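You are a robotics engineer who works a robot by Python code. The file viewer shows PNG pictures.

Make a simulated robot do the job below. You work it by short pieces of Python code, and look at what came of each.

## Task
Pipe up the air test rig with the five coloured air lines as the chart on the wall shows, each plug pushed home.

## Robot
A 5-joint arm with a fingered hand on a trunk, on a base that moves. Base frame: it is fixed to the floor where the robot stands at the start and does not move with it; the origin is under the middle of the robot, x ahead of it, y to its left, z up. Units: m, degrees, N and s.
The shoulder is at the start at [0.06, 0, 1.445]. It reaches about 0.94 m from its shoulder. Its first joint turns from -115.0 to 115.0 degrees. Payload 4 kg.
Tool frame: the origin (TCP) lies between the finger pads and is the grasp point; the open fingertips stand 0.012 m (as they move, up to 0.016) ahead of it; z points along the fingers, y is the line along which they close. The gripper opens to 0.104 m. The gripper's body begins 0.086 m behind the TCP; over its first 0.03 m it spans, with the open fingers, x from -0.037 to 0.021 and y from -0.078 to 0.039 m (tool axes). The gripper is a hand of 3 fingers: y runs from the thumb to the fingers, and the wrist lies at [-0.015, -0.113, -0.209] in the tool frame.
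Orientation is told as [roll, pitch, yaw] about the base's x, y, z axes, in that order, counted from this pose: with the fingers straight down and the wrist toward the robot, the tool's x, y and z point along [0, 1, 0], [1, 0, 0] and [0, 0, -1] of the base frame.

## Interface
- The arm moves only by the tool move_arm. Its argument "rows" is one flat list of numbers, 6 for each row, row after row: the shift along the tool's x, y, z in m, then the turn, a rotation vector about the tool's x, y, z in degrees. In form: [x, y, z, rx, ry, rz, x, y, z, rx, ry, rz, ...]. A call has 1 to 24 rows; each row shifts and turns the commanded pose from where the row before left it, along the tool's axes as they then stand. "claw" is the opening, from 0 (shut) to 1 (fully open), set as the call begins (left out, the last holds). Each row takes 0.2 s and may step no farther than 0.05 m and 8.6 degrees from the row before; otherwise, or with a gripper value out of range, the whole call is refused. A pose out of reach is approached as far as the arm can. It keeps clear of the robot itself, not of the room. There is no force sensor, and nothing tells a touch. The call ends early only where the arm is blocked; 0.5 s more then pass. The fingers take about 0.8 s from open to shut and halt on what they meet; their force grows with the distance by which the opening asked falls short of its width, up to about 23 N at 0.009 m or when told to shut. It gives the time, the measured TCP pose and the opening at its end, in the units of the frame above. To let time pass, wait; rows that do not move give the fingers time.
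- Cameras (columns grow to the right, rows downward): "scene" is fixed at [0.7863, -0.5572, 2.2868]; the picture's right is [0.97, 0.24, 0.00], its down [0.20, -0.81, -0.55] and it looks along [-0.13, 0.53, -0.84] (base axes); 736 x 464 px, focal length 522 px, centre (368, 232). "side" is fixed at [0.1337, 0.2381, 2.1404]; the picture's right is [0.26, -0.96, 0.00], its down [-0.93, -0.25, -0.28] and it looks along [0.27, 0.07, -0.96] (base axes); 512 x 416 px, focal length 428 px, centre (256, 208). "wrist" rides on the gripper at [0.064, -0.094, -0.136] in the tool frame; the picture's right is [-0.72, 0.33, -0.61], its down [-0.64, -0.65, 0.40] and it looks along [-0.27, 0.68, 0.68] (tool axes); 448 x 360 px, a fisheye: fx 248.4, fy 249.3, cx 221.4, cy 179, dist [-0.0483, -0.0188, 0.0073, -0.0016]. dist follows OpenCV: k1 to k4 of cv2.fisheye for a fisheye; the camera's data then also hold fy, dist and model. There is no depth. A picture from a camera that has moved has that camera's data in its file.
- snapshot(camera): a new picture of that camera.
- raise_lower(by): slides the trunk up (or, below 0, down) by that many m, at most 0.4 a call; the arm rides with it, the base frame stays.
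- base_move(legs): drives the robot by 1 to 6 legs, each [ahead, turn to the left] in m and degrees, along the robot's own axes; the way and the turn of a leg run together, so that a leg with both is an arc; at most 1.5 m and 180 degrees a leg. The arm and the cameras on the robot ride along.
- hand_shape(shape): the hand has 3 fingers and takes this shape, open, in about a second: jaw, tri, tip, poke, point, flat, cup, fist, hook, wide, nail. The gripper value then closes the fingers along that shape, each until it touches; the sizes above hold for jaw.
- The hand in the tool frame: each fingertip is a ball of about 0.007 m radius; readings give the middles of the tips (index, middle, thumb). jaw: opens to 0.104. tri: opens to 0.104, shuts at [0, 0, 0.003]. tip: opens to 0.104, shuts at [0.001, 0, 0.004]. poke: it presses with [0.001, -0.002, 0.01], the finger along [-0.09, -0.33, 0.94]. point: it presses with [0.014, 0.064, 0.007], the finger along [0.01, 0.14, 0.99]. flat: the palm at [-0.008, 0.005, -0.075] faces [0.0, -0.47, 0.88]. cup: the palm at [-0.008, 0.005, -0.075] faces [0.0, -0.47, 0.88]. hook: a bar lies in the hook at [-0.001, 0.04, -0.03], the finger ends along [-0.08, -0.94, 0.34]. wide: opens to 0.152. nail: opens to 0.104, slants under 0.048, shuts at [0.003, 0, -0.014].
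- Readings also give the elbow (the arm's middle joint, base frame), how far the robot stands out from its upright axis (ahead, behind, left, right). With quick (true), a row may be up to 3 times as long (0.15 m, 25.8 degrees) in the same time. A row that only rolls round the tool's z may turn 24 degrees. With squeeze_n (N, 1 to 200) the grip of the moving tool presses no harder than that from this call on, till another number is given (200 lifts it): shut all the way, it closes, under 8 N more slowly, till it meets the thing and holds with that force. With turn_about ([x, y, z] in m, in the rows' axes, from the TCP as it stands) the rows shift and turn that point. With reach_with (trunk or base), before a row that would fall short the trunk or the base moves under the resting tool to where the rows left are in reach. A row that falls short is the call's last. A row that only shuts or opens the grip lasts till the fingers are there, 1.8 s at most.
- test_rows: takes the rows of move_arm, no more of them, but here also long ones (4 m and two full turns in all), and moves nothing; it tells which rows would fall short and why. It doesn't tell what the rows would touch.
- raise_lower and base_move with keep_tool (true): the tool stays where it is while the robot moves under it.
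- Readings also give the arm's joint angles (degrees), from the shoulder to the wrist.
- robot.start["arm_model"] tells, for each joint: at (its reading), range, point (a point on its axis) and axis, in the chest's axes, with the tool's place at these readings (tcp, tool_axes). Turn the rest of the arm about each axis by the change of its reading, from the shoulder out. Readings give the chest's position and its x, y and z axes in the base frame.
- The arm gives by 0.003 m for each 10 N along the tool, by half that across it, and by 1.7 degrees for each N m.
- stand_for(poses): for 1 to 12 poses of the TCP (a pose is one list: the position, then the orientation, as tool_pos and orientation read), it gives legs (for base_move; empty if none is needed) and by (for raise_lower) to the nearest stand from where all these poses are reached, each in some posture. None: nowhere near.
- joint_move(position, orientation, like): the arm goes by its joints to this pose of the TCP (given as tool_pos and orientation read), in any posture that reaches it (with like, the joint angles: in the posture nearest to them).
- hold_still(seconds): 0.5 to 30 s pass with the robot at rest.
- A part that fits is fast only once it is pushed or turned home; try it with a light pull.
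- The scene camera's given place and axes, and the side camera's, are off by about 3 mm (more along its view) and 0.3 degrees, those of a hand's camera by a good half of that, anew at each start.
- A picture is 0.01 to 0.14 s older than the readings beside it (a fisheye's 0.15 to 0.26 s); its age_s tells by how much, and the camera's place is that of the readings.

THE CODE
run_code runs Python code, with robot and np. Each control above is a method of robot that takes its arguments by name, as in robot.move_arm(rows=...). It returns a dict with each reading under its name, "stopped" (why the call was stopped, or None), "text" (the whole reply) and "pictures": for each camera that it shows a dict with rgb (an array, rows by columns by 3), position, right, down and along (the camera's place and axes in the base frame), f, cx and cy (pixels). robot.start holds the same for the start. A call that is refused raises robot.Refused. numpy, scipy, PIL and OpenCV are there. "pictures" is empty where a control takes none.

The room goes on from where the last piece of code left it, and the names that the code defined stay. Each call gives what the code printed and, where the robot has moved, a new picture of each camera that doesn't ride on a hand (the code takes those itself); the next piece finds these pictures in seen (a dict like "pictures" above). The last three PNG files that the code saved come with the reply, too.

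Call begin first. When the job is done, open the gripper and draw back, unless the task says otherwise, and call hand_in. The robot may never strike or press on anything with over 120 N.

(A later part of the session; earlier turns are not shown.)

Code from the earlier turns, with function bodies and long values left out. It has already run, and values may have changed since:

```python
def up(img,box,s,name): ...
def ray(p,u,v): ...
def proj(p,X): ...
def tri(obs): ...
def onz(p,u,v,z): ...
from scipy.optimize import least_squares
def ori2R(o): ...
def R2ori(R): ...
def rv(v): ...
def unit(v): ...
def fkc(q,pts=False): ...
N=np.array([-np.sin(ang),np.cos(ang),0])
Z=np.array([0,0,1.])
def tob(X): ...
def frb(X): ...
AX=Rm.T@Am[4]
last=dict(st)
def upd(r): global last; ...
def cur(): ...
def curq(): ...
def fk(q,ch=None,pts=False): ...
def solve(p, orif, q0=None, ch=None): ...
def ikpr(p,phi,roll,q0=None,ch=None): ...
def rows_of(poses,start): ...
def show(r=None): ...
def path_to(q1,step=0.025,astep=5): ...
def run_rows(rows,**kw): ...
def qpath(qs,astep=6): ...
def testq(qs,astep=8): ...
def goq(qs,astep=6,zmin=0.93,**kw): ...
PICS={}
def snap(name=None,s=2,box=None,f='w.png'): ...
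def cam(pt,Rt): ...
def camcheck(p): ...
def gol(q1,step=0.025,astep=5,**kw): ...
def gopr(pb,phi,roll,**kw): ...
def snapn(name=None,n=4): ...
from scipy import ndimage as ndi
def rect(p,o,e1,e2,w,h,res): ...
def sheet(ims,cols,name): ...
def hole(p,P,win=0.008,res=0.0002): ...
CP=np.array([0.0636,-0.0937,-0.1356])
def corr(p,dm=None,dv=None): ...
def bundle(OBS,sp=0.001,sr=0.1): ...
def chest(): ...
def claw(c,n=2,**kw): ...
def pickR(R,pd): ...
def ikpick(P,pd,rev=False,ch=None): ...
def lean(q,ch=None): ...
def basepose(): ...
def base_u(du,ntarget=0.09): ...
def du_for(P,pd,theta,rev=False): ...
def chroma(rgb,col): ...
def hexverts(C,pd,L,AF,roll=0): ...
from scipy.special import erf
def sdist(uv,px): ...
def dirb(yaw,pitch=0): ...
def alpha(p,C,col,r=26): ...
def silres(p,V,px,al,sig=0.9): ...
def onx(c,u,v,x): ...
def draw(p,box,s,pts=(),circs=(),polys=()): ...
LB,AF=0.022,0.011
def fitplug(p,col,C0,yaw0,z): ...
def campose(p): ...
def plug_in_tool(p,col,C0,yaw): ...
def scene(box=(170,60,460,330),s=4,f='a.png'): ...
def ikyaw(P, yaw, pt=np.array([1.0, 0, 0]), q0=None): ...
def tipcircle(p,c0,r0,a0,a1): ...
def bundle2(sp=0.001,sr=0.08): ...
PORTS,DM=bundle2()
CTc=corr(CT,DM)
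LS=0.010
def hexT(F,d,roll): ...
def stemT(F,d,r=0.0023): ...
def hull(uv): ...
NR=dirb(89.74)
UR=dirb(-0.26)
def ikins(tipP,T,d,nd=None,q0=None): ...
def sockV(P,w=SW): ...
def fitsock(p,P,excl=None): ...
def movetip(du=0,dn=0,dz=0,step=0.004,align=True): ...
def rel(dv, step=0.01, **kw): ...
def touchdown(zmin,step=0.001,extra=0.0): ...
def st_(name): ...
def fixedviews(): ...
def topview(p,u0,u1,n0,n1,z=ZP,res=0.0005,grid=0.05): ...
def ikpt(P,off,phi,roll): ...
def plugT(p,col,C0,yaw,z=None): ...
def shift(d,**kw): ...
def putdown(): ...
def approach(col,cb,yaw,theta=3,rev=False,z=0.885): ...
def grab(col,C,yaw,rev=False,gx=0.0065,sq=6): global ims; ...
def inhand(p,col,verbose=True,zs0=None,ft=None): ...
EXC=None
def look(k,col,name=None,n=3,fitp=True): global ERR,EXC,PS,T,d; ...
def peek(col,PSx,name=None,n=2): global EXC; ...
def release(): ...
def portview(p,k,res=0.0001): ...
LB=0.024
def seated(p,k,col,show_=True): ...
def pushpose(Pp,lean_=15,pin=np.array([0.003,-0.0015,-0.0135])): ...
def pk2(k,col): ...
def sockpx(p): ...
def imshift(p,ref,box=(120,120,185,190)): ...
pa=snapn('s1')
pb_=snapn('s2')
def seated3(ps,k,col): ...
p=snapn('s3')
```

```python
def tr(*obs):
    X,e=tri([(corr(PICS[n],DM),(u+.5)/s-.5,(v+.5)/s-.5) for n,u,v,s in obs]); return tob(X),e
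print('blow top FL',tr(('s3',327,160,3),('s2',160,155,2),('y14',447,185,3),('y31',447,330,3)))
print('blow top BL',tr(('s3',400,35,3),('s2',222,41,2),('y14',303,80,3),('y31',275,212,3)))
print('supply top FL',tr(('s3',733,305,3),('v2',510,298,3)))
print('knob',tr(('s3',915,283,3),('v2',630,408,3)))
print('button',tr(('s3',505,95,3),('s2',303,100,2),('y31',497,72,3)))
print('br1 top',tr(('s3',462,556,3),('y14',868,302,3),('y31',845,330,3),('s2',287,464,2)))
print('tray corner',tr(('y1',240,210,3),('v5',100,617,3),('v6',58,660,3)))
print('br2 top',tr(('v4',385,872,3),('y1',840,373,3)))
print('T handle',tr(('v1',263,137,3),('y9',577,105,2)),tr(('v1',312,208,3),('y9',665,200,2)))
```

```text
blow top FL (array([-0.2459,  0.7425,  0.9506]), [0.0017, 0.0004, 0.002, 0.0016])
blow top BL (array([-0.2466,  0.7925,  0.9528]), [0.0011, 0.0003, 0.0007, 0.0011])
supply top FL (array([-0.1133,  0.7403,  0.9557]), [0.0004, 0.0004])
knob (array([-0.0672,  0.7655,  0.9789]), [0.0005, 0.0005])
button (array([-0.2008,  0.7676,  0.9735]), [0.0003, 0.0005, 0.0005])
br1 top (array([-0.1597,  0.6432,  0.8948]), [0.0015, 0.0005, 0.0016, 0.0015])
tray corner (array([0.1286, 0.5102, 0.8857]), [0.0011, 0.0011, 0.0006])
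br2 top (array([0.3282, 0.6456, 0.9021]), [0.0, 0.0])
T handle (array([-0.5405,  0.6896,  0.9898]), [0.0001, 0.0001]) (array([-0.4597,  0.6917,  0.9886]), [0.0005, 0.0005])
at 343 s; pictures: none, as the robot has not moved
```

```python
BOXES={'jet':(-0.335,-0.280,0.740,0.795,0.85,0.954),'blow':(-0.248,-0.156,0.740,0.795,0.85,0.954),'sup':(-0.114,-0.020,0.740,0.795,0.85,0.956),'cv':(0.014,0.153,0.739,0.795,0.85,0.954),'cyl':(0.182,0.330,0.739,0.795,0.85,0.956),
 'plate':(-0.355,0.38,0.734,0.80,0.85,0.882),'tops':(-0.32,0.15,0.752,0.785,0.95,0.992),'br1':(-0.175,-0.146,0.628,0.657,0.85,0.898),'br1f':(-0.20,-0.16,0.64,0.68,0.85,0.86),'br2':(0.315,0.345,0.635,0.665,0.85,0.903),'br2f':(0.30,0.335,0.60,0.645,0.85,0.86),
 'tray':(0.010,0.131,0.507,0.678,0.85,0.886),'T':(-0.548,-0.452,0.68,0.70,0.85,0.997),'blk':(-0.52,-0.468,0.662,0.72,0.85,0.905),'mat':(-0.8,-0.462,0.44,0.73,0.85,0.875),'wall':(-2,2,0.912,1.2,0,3),
 'sign1':(0.428,0.85,0.682,0.9,0.85,0.90),'sign2':(0.428,0.85,0.712,0.9,0.85,0.96),'sign3':(0.428,0.85,0.748,0.9,0.85,1.02),'sign4':(0.428,0.85,0.783,0.9,0.85,1.11),'fix':(0.83,1.05,0.49,0.6,0.85,0.93)}
for k in range(10):
    u,n,z=tob(PORTS[k]); BOXES['s%d'%k]=(u-.008,u+.008,n,n+.01,z-.008,z+.008)
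def spheres():
    f=np.array(last['fingertips']); iy,ty=f[0,1],f[2,1]
    S=[(f[0],.0075),(f[2],.008),(f[1],.0075),((0.013,0.03,-0.068),.011),((-0.017,0.03,-0.068),.011),((0.002,0.022,-0.088),.02),((-0.016,0.022,-0.088),.02),((-0.008,-0.03,-0.11),.03),((0,-0.05,-0.09),.02),((0,min(-0.045,ty-.025),-0.052),.016),(CP,.025),((-0.015,-0.1135,-0.209),.05),((-0.015,-0.07,-0.153),.04)]
    if last['shape']=='nail': S+=[((0.005,iy+0.017,-0.020),.0085),((0.008,min(iy+0.033,0.056),-0.038),.009),((-0.012,0.033,-0.032),.009),((0.002,ty-0.02,-0.02),.011)]
    else: S+=[((0.007,iy+0.009,-0.008),.0085),((0.009,iy+0.02,-0.027),.009),((-0.014,iy+0.02,-0.027),.009),((0,ty-0.012,-0.018),.011)]
    return np.array([np.array(s[0],float) for s in S]),np.array([s[1] for s in S])
def clearance(p,R):
    c,r=spheres(); X=tob(p+c@R.T); best=(9,'')
    for n,b in BOXES.items():
        lo,hi=np.array(b[0::2]),np.array(b[1::2]); dd=np.linalg.norm(np.maximum(np.maximum(lo-X,X-hi),0),axis=1)-r
        if dd.min()<best[0]: best=(round(float(dd.min()),4),n,int(dd.argmin()))
    return best
print('at the touch:',clearance(frb([-0.1219,0.6739,0.9488]),ori2R([0.1,34.9,27.9])))
def gol(q1,step=0.025,astep=5,minc=0.004,**kw):
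    poses,qs=path_to(q1,step,astep); rows=rows_of(poses,fk(curq()))
    cl=min(clearance(*x) for x in poses); c0=clearance(*fk(curq()))[0]
    assert cl[0]>min(minc,c0-0.0005),('too close',cl)
    for i in range(0,len(rows),24):
        t=robot.test_rows(rows=[float(x) for x in rows[i:i+24].ravel()])['text']
        assert t.startswith('every row'),t
        r=run_rows(rows[i:i+24],**kw)
        if r['stopped']: break
    print('clear',cl,end=' '); show()
gopr([-0.29,0.655,0.96],170,88); upd(robot.hold_still(seconds=0.5))
p=snapn('s4'); Cc,pd,Ps=seated(p,0,'y'); t,R=campose(p); OFFS=t-fk(curq())[0]
Pf=Cc-pd*0.005-0.0022*Z-OFFS
q,d,T=pushpose(Pf,10); R=fk(q)[1]
gol(pushpose(Pf-0.03*R[:,2],10)[0],step=0.012); gol(pushpose(Pf,10)[0],step=0.008); upd(robot.hold_still(seconds=0.5))
ims=[]; pk2(0,'y')
claw(0.0,n=1,squeeze_n=7); upd(robot.hold_still(seconds=0.5)); pk2(0,'y')
movetip(0.001,0,0.002,align=False); pk2(0,'y')
for i in range(3):
    movetip(0,-0.001,0,align=False); pk2(0,'y')
sheet(ims,3,'a.png')
```

```text
at the touch: (-0.0058, 'sup', 14)
clear (0.0476, 'sup', 14) t 347.5 stop None tcp(b) [-0.2899  0.6535  0.958 ] ori [12.2, 36.0, -33.6] open 0.0262 q [-87.4  58.9  94.1  16.9  87.8] base [-0.3379  0.0873] -40.3 chestz 1.3486
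gap 6.0 lat -0.3 yaw -2.0 sock [ 0.2985  1.2063 16.0481]
clear (0.0106, 's1', 14) t 349.8 stop None tcp(b) [-0.2958  0.7055  0.9133] ori [12.1, 36.0, -33.4] open 0.0262 q [-88.2  70.7  76.6  22.7  88.6] base [-0.3379  0.0873] -40.3 chestz 1.3486
clear (0.0084, 's1', 14) t 350.9 stop None tcp(b) [-0.316   0.7063  0.8892] ori [11.8, 36.5, -33.6] open 0.0262 q [-90.1  74.4  73.4  22.3  90.4] base [-0.3379  0.0873] -40.3 chestz 1.3486
gap 4.4 lat -0.7 yaw -1.1 sock [ 0.8     1.1359 16.2704]
   ft [  1.9  19.2 -13.7   1.7 -18.8 -15.3] 0.0262 tcp [-315.1769  707.4546  889.1314] None
gap 4.2 lat -0.9 yaw 3.9 sock [ 0.6618  1.1658 16.4548]
   ft [  2.9  10.  -12.4   1.2 -13.  -15.8] 0.0073 tcp [-315.7949  707.5409  889.0161] None
gap 4.2 lat -1.0 yaw 5.4 sock [ 0.2719  1.235  16.1964]
   ft [  2.9  10.  -12.4   1.2 -13.  -15.8] 0.0072 tcp [-315.6299  707.6567  890.0482] None
gap 4.8 lat -0.9 yaw 5.7 sock [ 0.3781  1.1426 15.9725]
   ft [  2.9  10.  -12.4   1.2 -13.  -15.8] 0.0072 tcp [-315.6491  707.3687  890.5482] None
gap 5.4 lat -0.8 yaw 6.5 sock [ 1.1194 -0.2797 16.5805]
   ft [  2.9  10.  -12.4   2.3 -12.5 -15.2] 0.007 tcp [-314.4183  705.0496  891.6142] None
gap 5.4 lat -0.7 yaw 6.3 sock [ 1.1202 -0.2532 16.673 ]
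   ft [  2.9  10.  -12.4   2.3 -12.5 -15.2] 0.007 tcp [-314.4057  705.005   891.5336] None
at 357 s; pictures: scene, side, a.png
```

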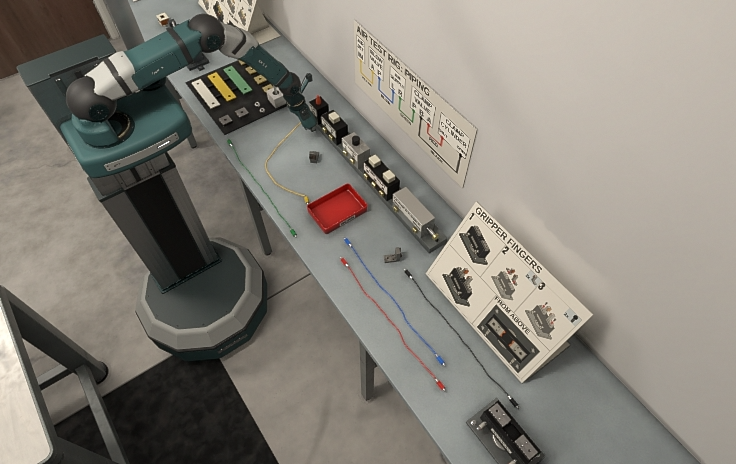

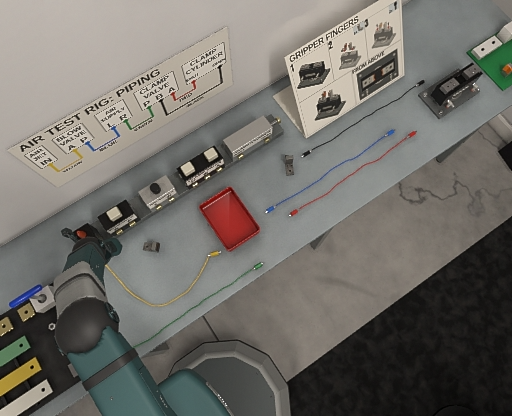

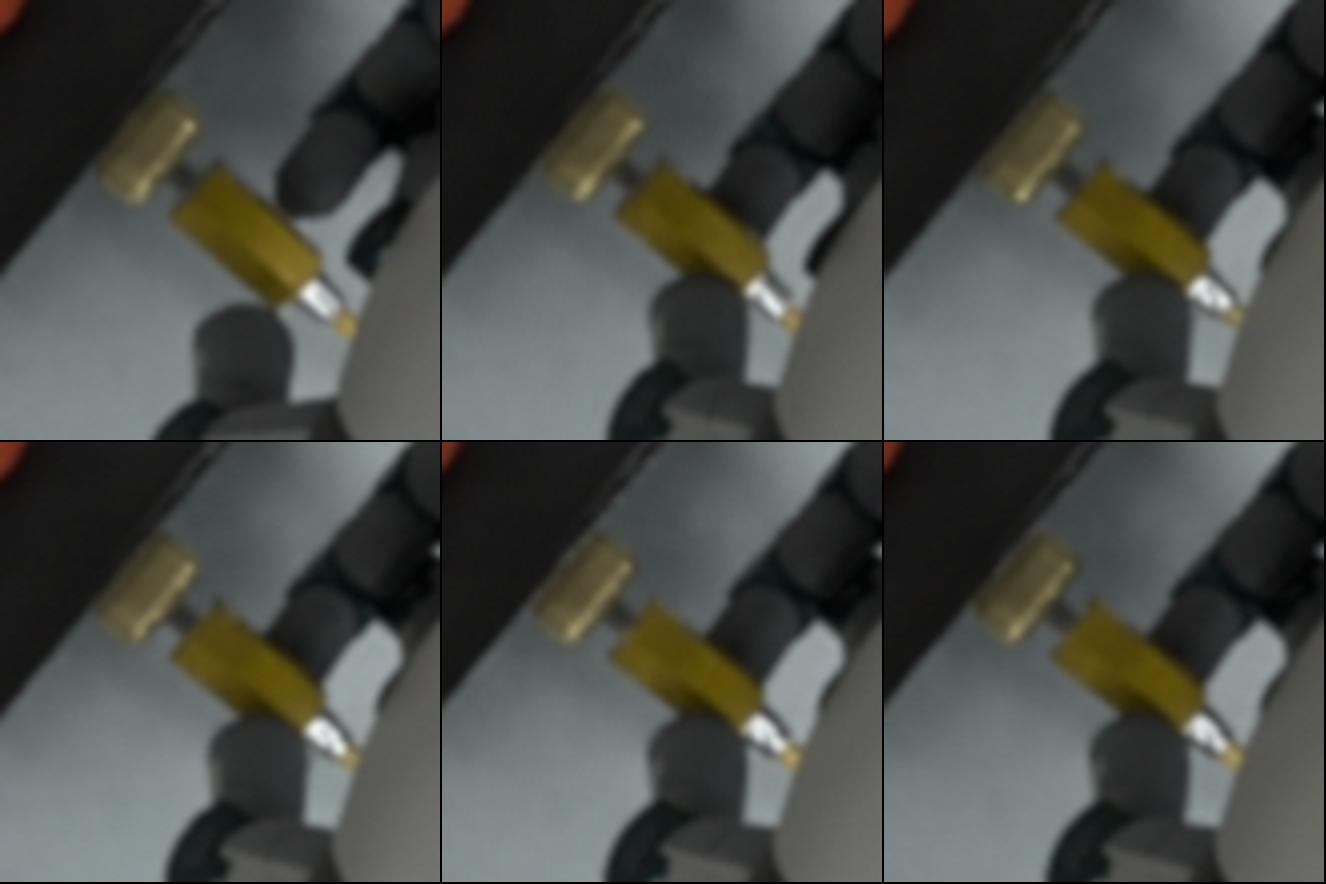

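```python
ims=[]
movetip(-0.0012,-0.0015,0,align=False); pk2(0,'y')
movetip(0,-0.0015,0,align=False); pk2(0,'y')
sheet(ims,3,'a.png')
```

```text
gap 5.7 lat -1.0 yaw 5.6 sock [ 1.0966  0.7913 16.0238]
   ft [  2.9  10.  -12.4   3.5 -13.2 -15.8] 0.0071 tcp [-315.0671  705.203   891.1906] None
gap 11.1 lat -2.6 yaw 9.1 sock [ 1.2403  0.4551 16.3311]
   ft [  2.9  10.  -12.4   0.9 -12.2 -15.4] 0.0071 tcp [-315.2485  701.5975  890.8934] None
at 359 s; pictures: scene, side, a.png
```

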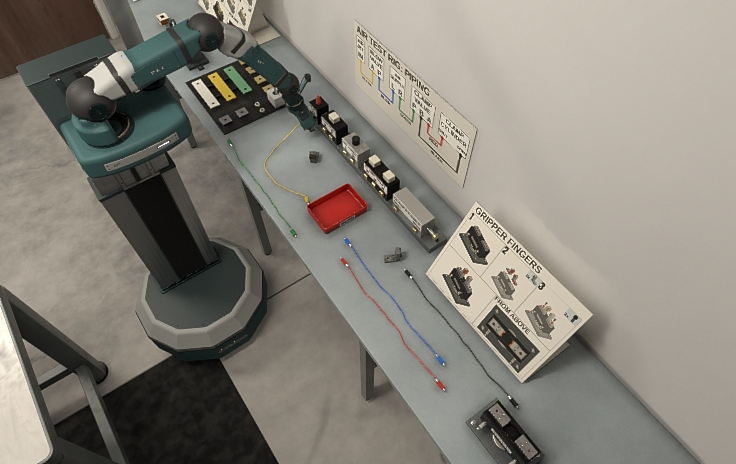

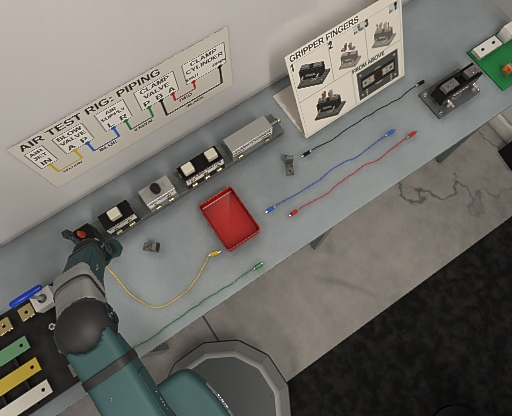

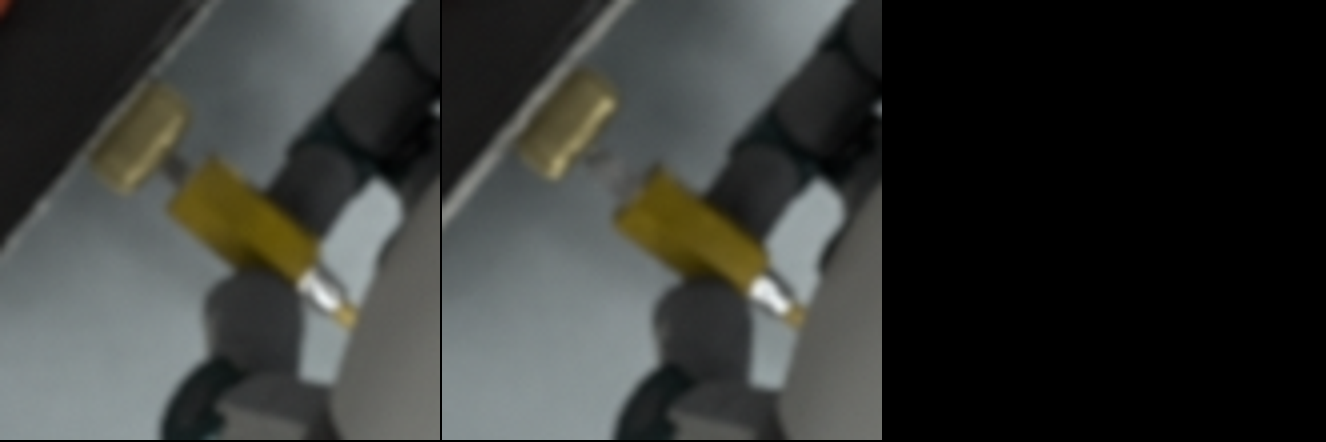

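```python
ZS0=0.15
ims=[look(0,'y')]
movetip(-ERR[0],-0.001,0); ims.append(look(0,'y'))
sheet(ims,3,'a.png')
```

```text
sock [ 1.2  0.6 16.3] ERR(u,n,z) [-2.7 -1.1  5.9] dz cam/tool 5.5 6.2 yaw,pitch [-4.2 11.6] T [ 31.9  -3.3 -15. ] tcp n 701.6 ft [  2.9  10.  -12.4   0.9 -12.2 -15.4]
sock [-17.7   5.4  62.8] ERR(u,n,z) [18.8 -7.4  6.9] dz cam/tool 6.9 7.0 yaw,pitch [-0.7 -0.3] T [ 31.7  -3.4 -15.1] tcp n 697.4 ft [  2.9  10.  -12.4   0.9 -12.2 -15.4]
at 361 s; pictures: scene, side, a.png
```

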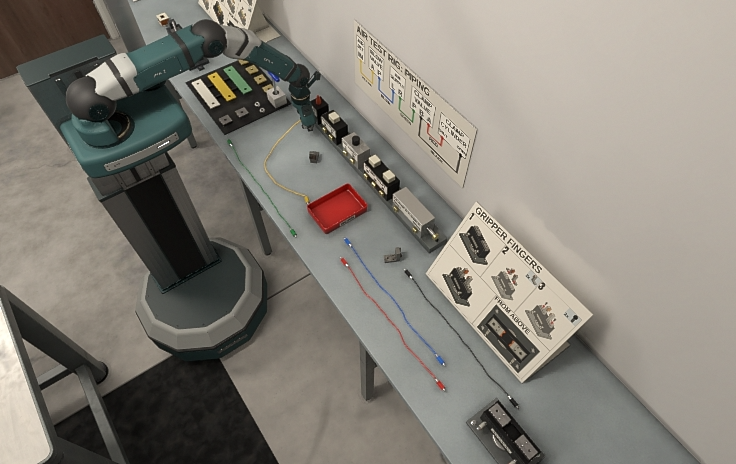

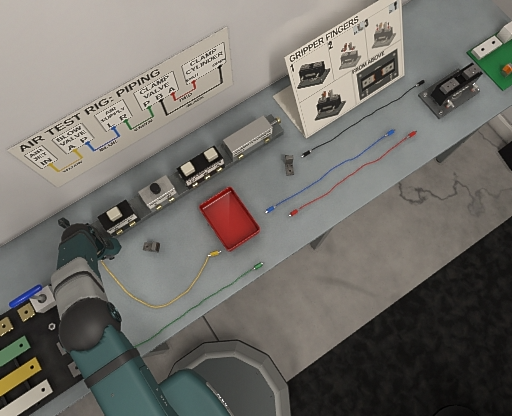

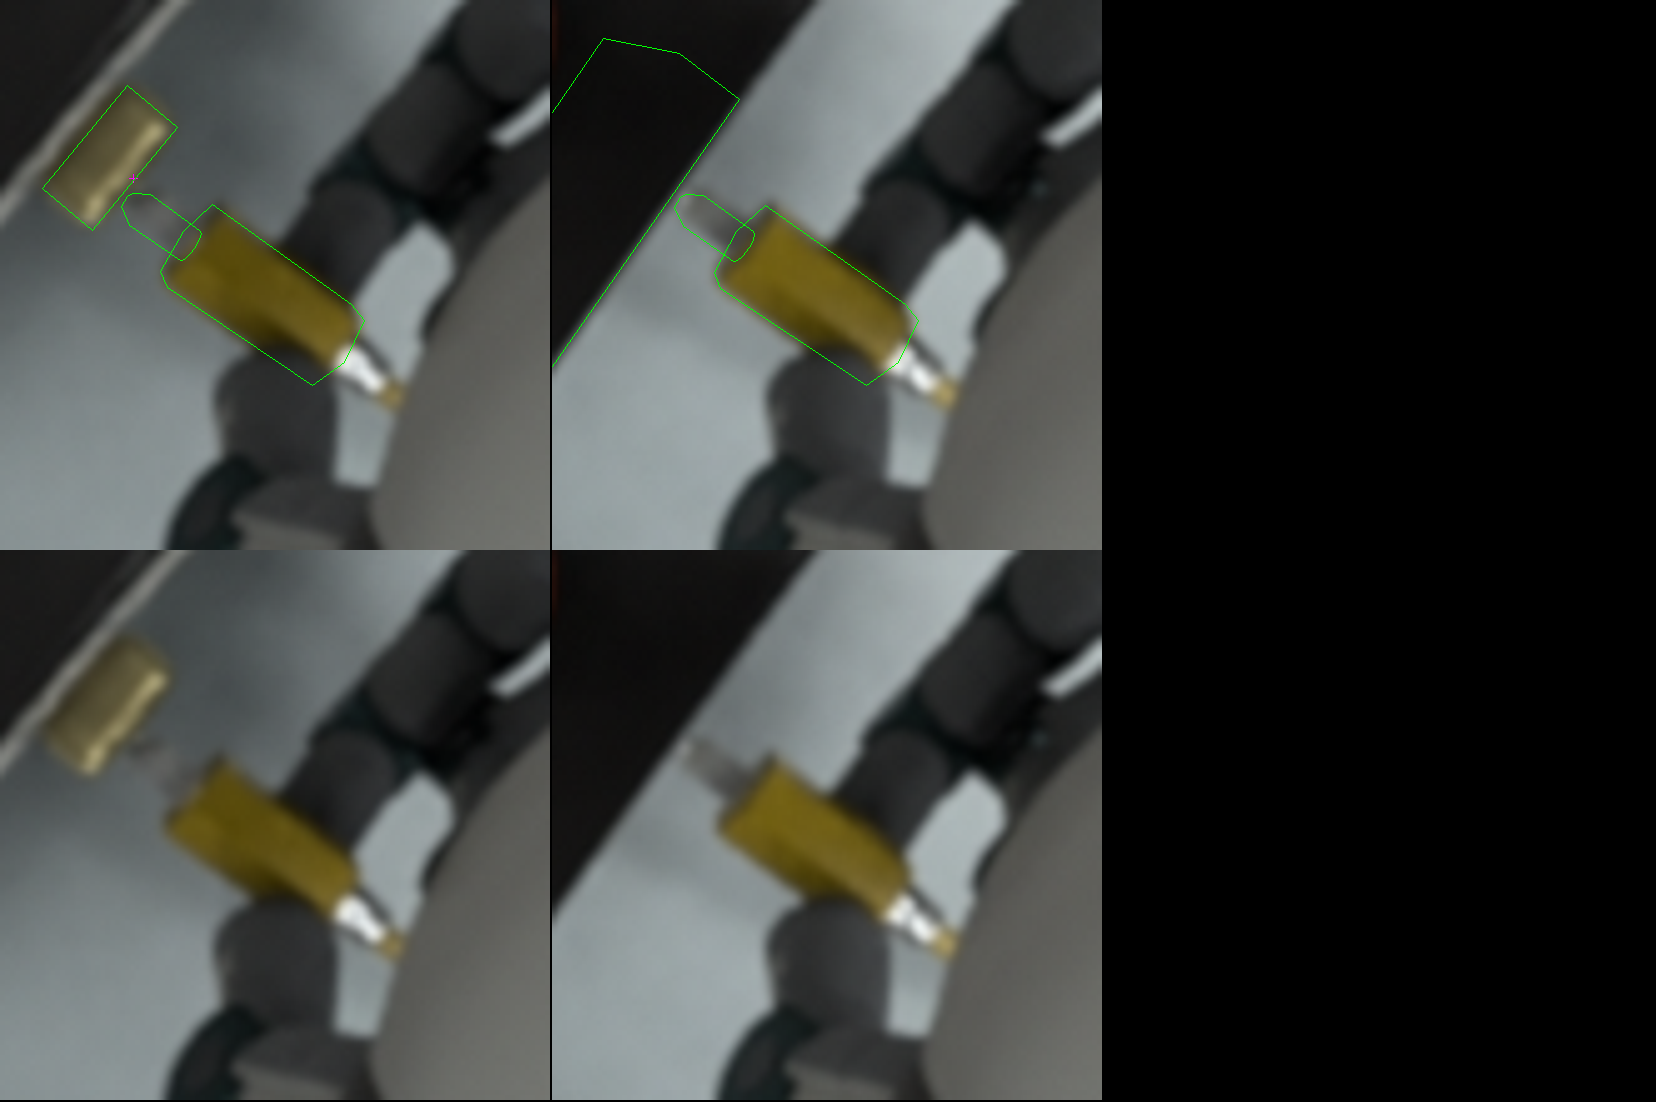

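```python
H0=0.096
def inhand(p,col,verbose=True,h0=None,ft=None):
    h0=H0 if h0 is None else h0
    ft=np.array(p['last']['fingertips']) if ft is None else ft; mid=(ft[0]+ft[2])/2; nn=unit(ft[0]-ft[2]); nn=unit([0,nn[1],0.5*nn[2]])
    xs,yy=np.meshgrid(np.arange(176,242),np.arange(185,250)); px=np.stack([xs.ravel(),yy.ravel()],1).astype(float)
    th=proj(CTc,ft[2]); keep=(np.hypot(*(px-th).T)>15.0)&~((px[:,1]>th[1])&(np.abs(px[:,0]-th[0])<14))
    c=chroma(p['rgb'][yy,xs],col)
    bg=np.percentile(c,25)
    fg=np.maximum(ndi.maximum_filter(ndi.gaussian_filter(c,0.7),5),bg+0.5*(np.percentile(c,96)-bg))
    al=((c-bg)/(fg-bg)).clip(0,1).ravel()
    def par(x):
        d=unit([1,x[3],x[4]]); return np.array([0.003,x[1],x[2]])+d*(x[0]-0.003)/d[0],d
    x0=[0.019,mid[1],mid[2]+0.001,0.6*h0-0.03,0.8*h0+0.02,0]
    F0,d0=par(x0); keep&=sdist(proj(CTc,hexT(F0,d0,0)),px)<7
    if EXC is not None: keep&=sdist(EXC,px)>2
    px,al=px[keep],al[keep]
    def f(x):
        F,d=par(x); m=0.5*(1-erf(sdist(proj(CTc,hexT(F,d,x[5])),px)/1.3)); w=0.5*(1+erf((sdist(proj(CTc,stemT(F,d)),px))/1.3))
        return np.r_[(m*w-al),(np.array([0.003,x[1],x[2]])-mid)@nn/0.0001,(d@AX-h0)/0.002]
    best=None
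    for r0 in (15,45):
        x0[5]=r0
        s=least_squares(f,x0,x_scale=[1e-3,1e-3,1e-3,.05,.05,10],loss='soft_l1',f_scale=0.4,max_nfev=40)
        if best is None or s.cost<best.cost: best=s
    F,d=par(best.x); T=F+d*LS
    if verbose: print('inhand x',best.x,'tip',T,'cost',round(best.cost,1))
    im=draw(p,(180,175,270,265),6,polys=[hull(proj(CTc,hexT(F,d,best.x[5]))),hull(proj(CTc,stemT(F,d)))])
    return T,d,im
LS=0.0105; EXC=None
T,d,im=inhand(PICS['lk'],'y')
gol(ikins(PORTS[0]-NR*0.008,T,d),step=0.004,astep=2); upd(robot.hold_still(seconds=0.5))
ims=[look(0,'y')]
movetip(-ERR[0],-ERR[1]-0.003,-ERR[2]); ims.append(look(0,'y'))
sheet(ims,3,'a.png')
```

```text
inhand x [ 0.021  -0.001  -0.0151  0.0262  0.1012 37.5379] tip [ 0.0315 -0.0003 -0.0122] cost 11.8
clear (0.0245, 'blow', 3) t 362.0 stop None tcp(b) [-0.3164  0.6914  0.8912] ori [6.5, 37.2, -39.3] open 0.0071 q [-90.1  74.   73.2  27.2  93. ] base [-0.3379  0.0873] -40.3 chestz 1.3474
sock [ 0.7  0.8 16.6] ERR(u,n,z) [ 0.5 -6.7  1. ] dz cam/tool 1.4 0.6 yaw,pitch [ 2.  -0.3] T [ 32.6  -0.5 -13.5] tcp n 694.2 ft [  2.9  10.  -12.4   2.  -14.2 -15.1]
sock [ 0.4  0.1 16.5] ERR(u,n,z) [-0.3 -2.8 -0.6] dz cam/tool -0.7 -0.4 yaw,pitch [ 0.1 -0.5] T [ 32.6  -0.4 -13.6] tcp n 697.0 ft [  2.9  10.  -12.4   2.  -14.2 -15.1]
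at 364 s; pictures: scene, side, a.png
```

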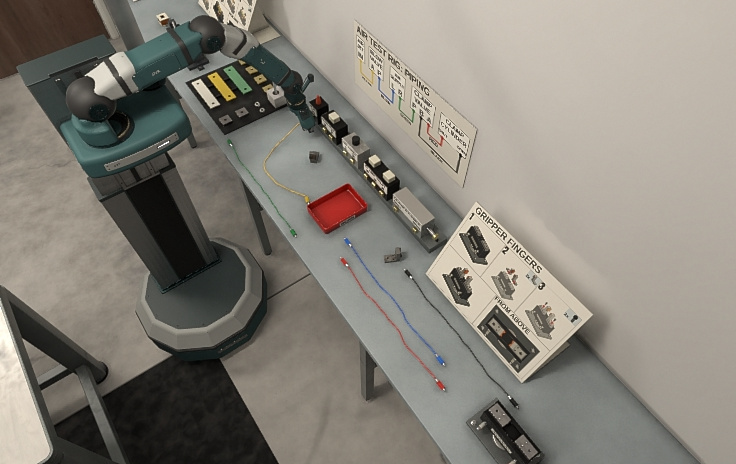

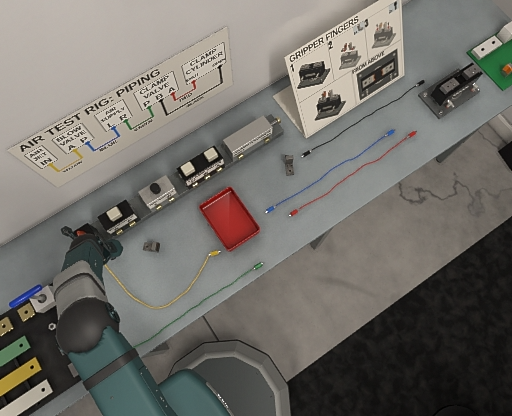

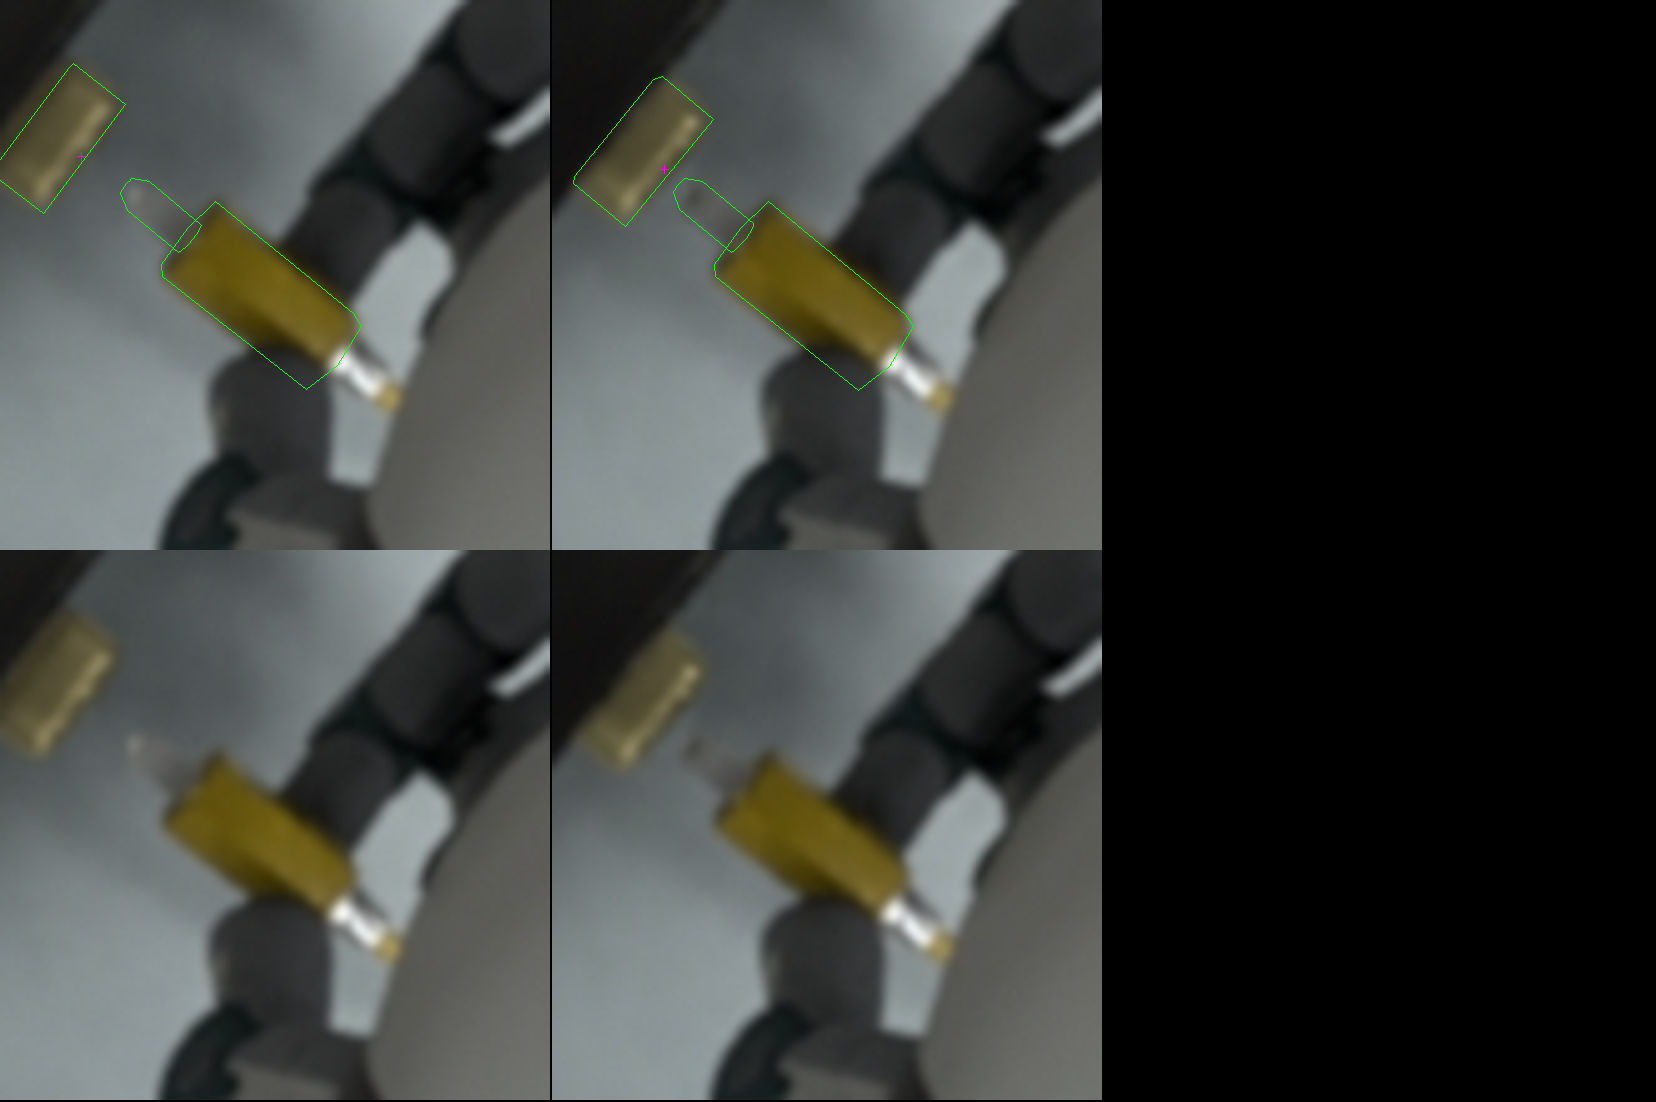

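```python
ims=[]
movetip(0.0003,0.003,0.0003,align=False); pk2(0,'y')
for i in range(7):
    movetip(0,0.0015,0,align=False); pk2(0,'y')
sheet(ims,4,'a.png')
```

```text
gap 10.0 lat -0.7 yaw 7.6 sock [ 0.2474  1.1097 16.4372]
   ft [  3.7   8.  -13.4   2.  -14.2 -15.1] 0.0071 tcp [-314.8722  701.8514  890.2414] None
gap 9.2 lat -1.1 yaw 7.4 sock [ 1.5429  0.6828 16.2685]
   ft [  3.7   8.  -13.4   2.  -14.2 -15.1] 0.0071 tcp [-313.772   702.3225  890.2651] None
gap 8.5 lat -1.0 yaw 6.4 sock [-0.2686  0.009  16.5351]
   ft [  3.7   8.  -13.4   2.  -14.2 -15.1] 0.0071 tcp [-315.705   702.0885  889.3691] None
gap 7.7 lat -0.7 yaw 7.1 sock [ 0.1603  0.6936 16.1732]
   ft [  3.7   8.  -13.4   2.  -14.2 -15.1] 0.0068 tcp [-314.8439  703.8919  890.0414] None
gap 7.4 lat -0.9 yaw 6.5 sock [ 0.307   0.6844 16.6073]
   ft [  3.7   8.  -13.4   2.2 -13.7 -14.8] 0.0068 tcp [-315.2825  705.1012  890.7442] None
gap 6.9 lat -0.6 yaw 8.5 sock [ 0.1519  0.7181 16.6557]
   ft [  3.7   8.  -13.4   2.2 -13.7 -14.8] 0.0068 tcp [-314.5614  706.0708  891.3339] None
gap 6.3 lat -0.0 yaw 6.5 sock [ 0.6214 -0.0114 16.2074]
   ft [  3.7   8.  -13.4   2.2 -13.7 -14.8] 0.0067 tcp [-314.6055  707.3847  889.3694] None
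gap 4.7 lat -0.2 yaw 4.6 sock [ 1.9551  1.4606 15.8935]
   ft [  3.7   8.  -13.4   2.2 -13.7 -14.8] 0.0067 tcp [-313.748   709.2388  889.1165] None
at 372 s; pictures: scene, side, a.png
```

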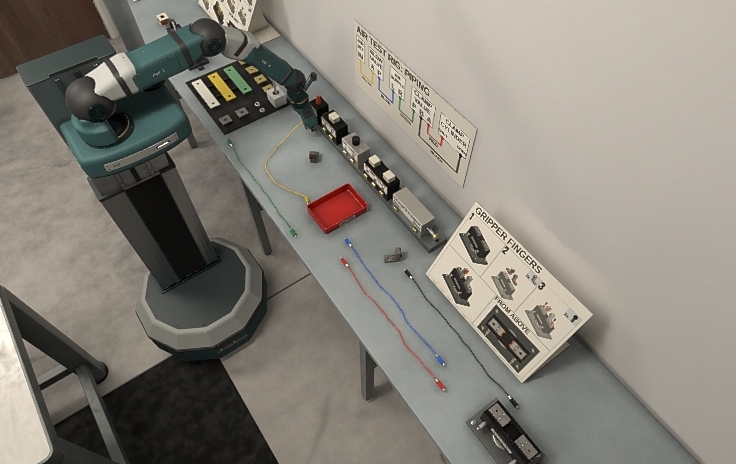

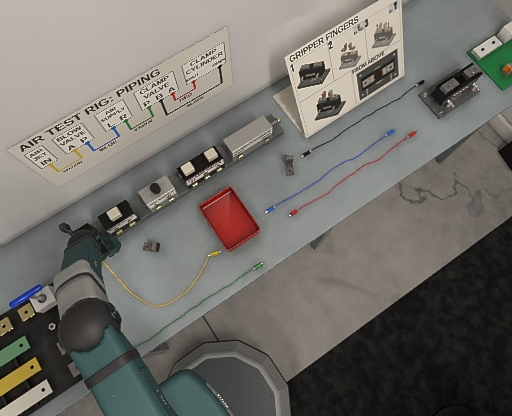

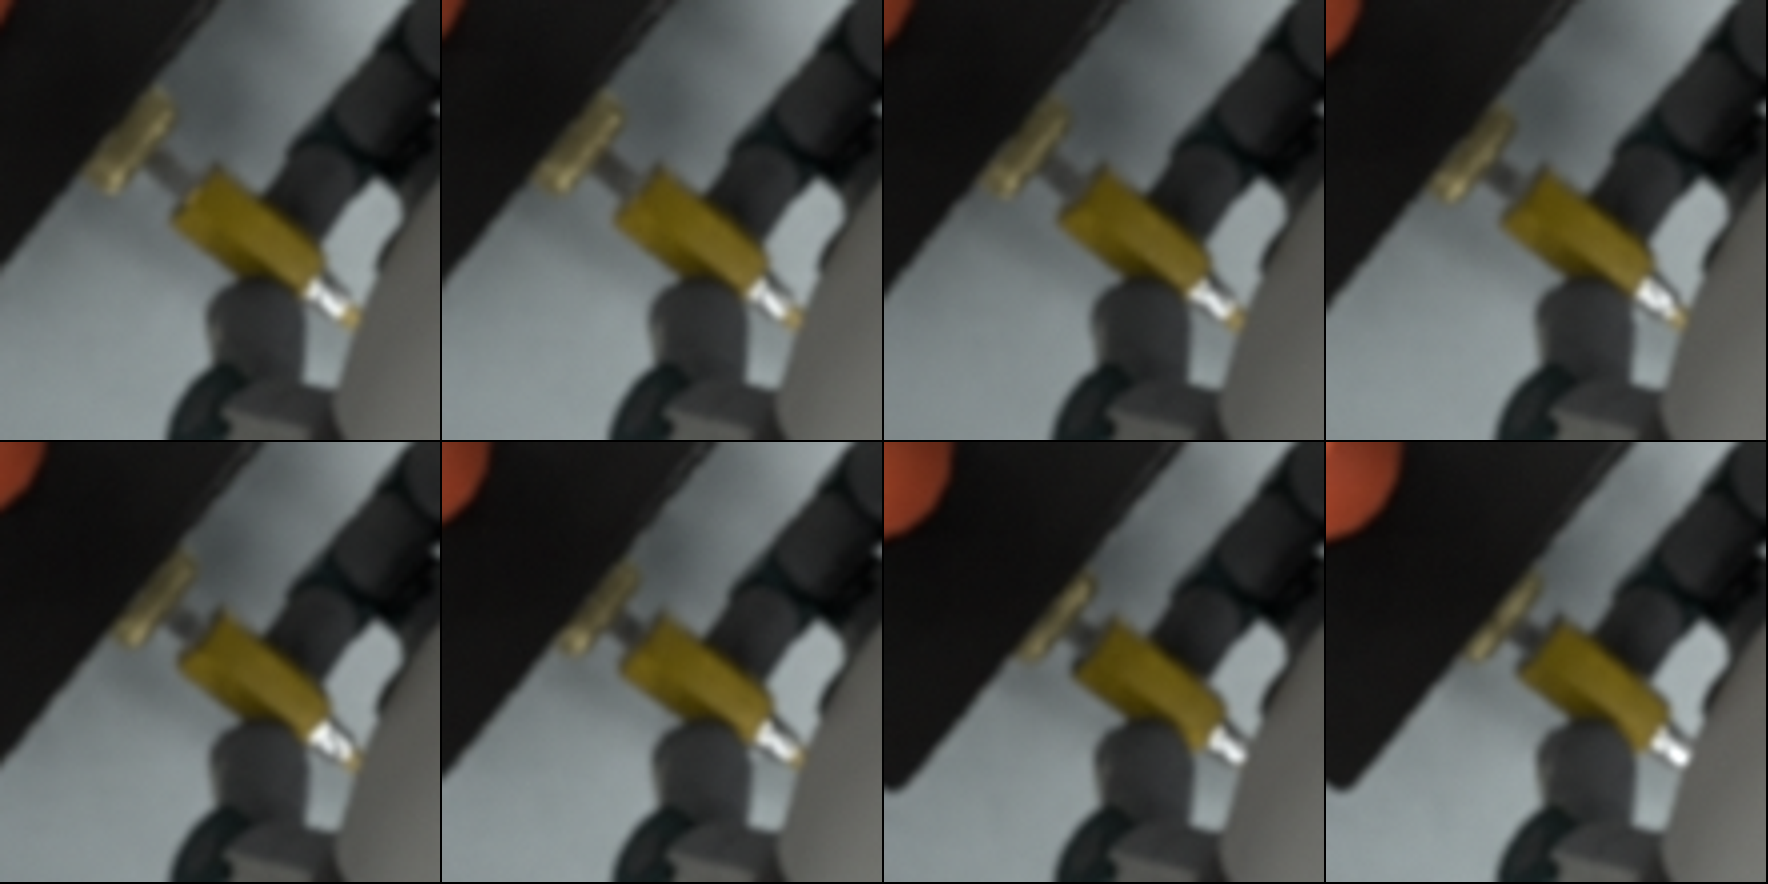

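```python
ims=[]
claw(0.0,n=1,squeeze_n=13); upd(robot.hold_still(seconds=0.5)); pk2(0,'y')
for i in range(3):
    movetip(0,0.0015,0,align=False); pk2(0,'y')
sheet([draw(PICS['pp'],(160,170,260,260),8)],1,'b.png')
sheet(ims,4,'a.png')
```

```text
gap 4.6 lat -0.2 yaw 4.9 sock [ 1.9887  1.5031 16.0023]
   ft [  3.7   8.  -13.4   2.4 -13.  -15.3] 0.0045 tcp [-313.689   709.298   889.1165] None
gap 4.4 lat -0.2 yaw 5.1 sock [ 0.2733  1.3291 15.8943]
   ft [  3.7   8.  -13.4   1.1 -13.4 -15.8] 0.0044 tcp [-315.2301  709.9894  889.4568] None
gap 5.3 lat 0.6 yaw 7.4 sock [ 0.5618 -0.3735 15.3215]
   ft [  3.1   8.4 -11.7   1.1 -13.4 -15.8] 0.0042 tcp [-313.9632  709.2961  889.7452] None
gap 4.0 lat 0.5 yaw 3.7 sock [ 0.5218  0.4476 15.185 ]
   ft [  3.4   7.8 -13.1   1.1 -13.4 -15.8] 0.0042 tcp [-314.9468  711.1176  888.6028] None
at 376 s; pictures: scene, side, b.png, a.png
```

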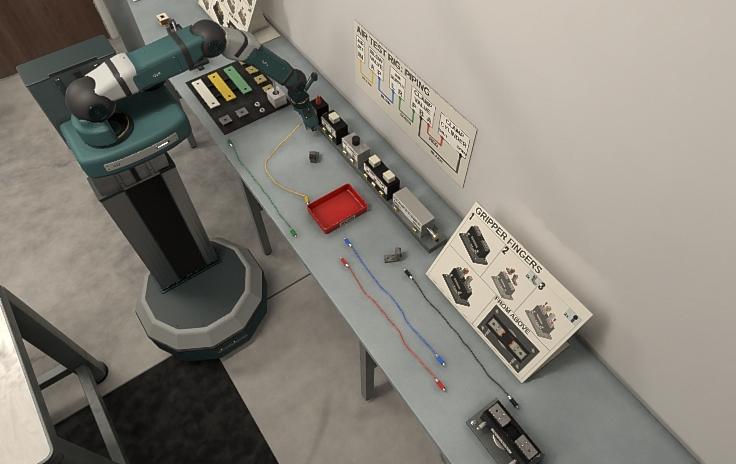

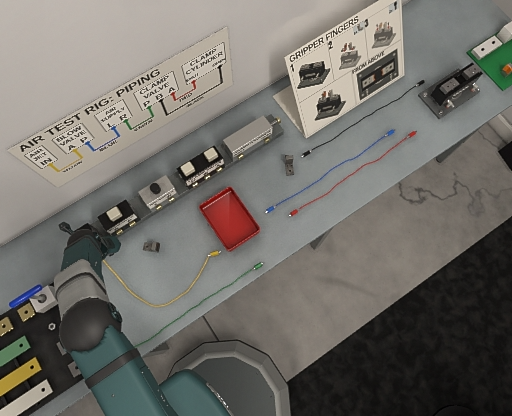

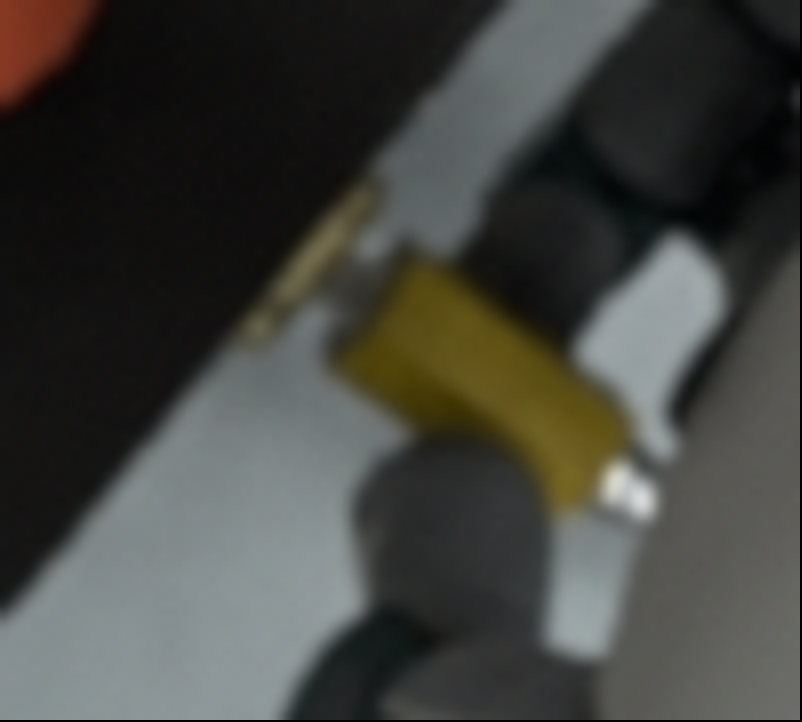

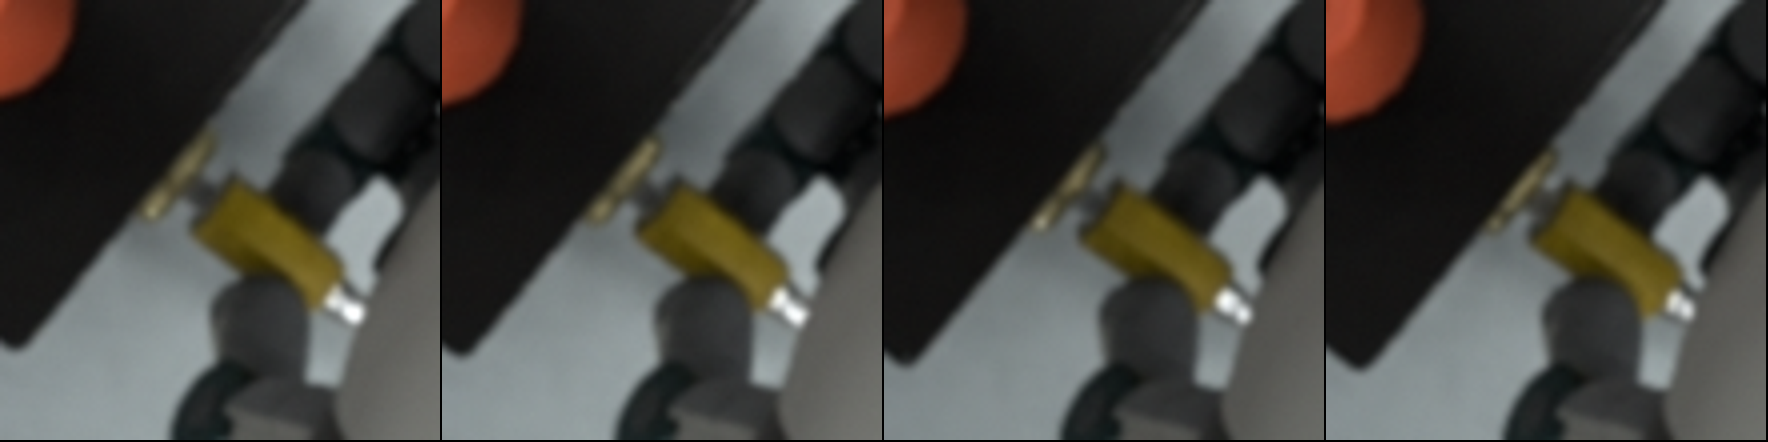

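```python
ims=[]
for du,dn,dz in [(0,0,0.002),(0,0.0005,0.0015),(0,0.0005,-0.005),(0,0.0005,-0.002),(-0.0025,0.0005,0.003),(0.0045,0.0005,0),(-0.002,0,0.0005)]:
    movetip(du,dn,dz,align=False,step=0.001); pk2(0,'y')
sheet(ims,4,'a.png')
```

```text
gap 4.3 lat 1.3 yaw 2.4 sock [ 0.9158  0.9553 15.2391]
   ft [  3.9   8.  -13.3   2.  -12.7 -15.3] 0.0039 tcp [-315.0572  712.3973  889.4858] None
gap 4.4 lat 1.2 yaw 2.8 sock [-0.1382  0.6029 15.1174]
   ft [  3.3   8.1 -13.3   3.5 -11.8 -16.7] 0.0036 tcp [-316.2365  712.1374  890.021 ] None
gap 3.8 lat 0.2 yaw 2.2 sock [ 1.4406  0.9921 17.1029]
   ft [  6.1   5.1 -13.8   2.9 -11.2 -14.8] 0.0003 tcp [-316.3462  714.2134  886.8862] None
gap 3.5 lat 1.6 yaw 3.5 sock [-0.0852  2.8482 24.2273]
   ft [  5.2   2.2 -14.3   3.1  -9.7 -15. ] 0.0 tcp [-316.3936  715.2901  884.495 ] None
gap 4.4 lat 1.0 yaw 2.3 sock [-0.242   2.1251 24.618 ]
   ft [  4.4   2.4 -13.2   1.   -8.8 -15. ] 0.0 tcp [-318.7362  714.8391  886.9469] None
gap 3.5 lat 1.7 yaw 4.2 sock [ 0.2596  2.6849 25.6635]
   ft [  3.8   1.1 -12.9   1.8  -8.7 -14.3] 0.0 tcp [-316.0257  715.6924  884.9012] None
gap 3.6 lat 1.8 yaw 4.1 sock [ 0.1594  2.7245 25.6308]
   ft [  3.8   2.7 -13.3   1.8  -8.7 -14.3] 0.0 tcp [-316.337   715.6942  885.0417] None
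at 386 s; pictures: scene, side, a.png
```

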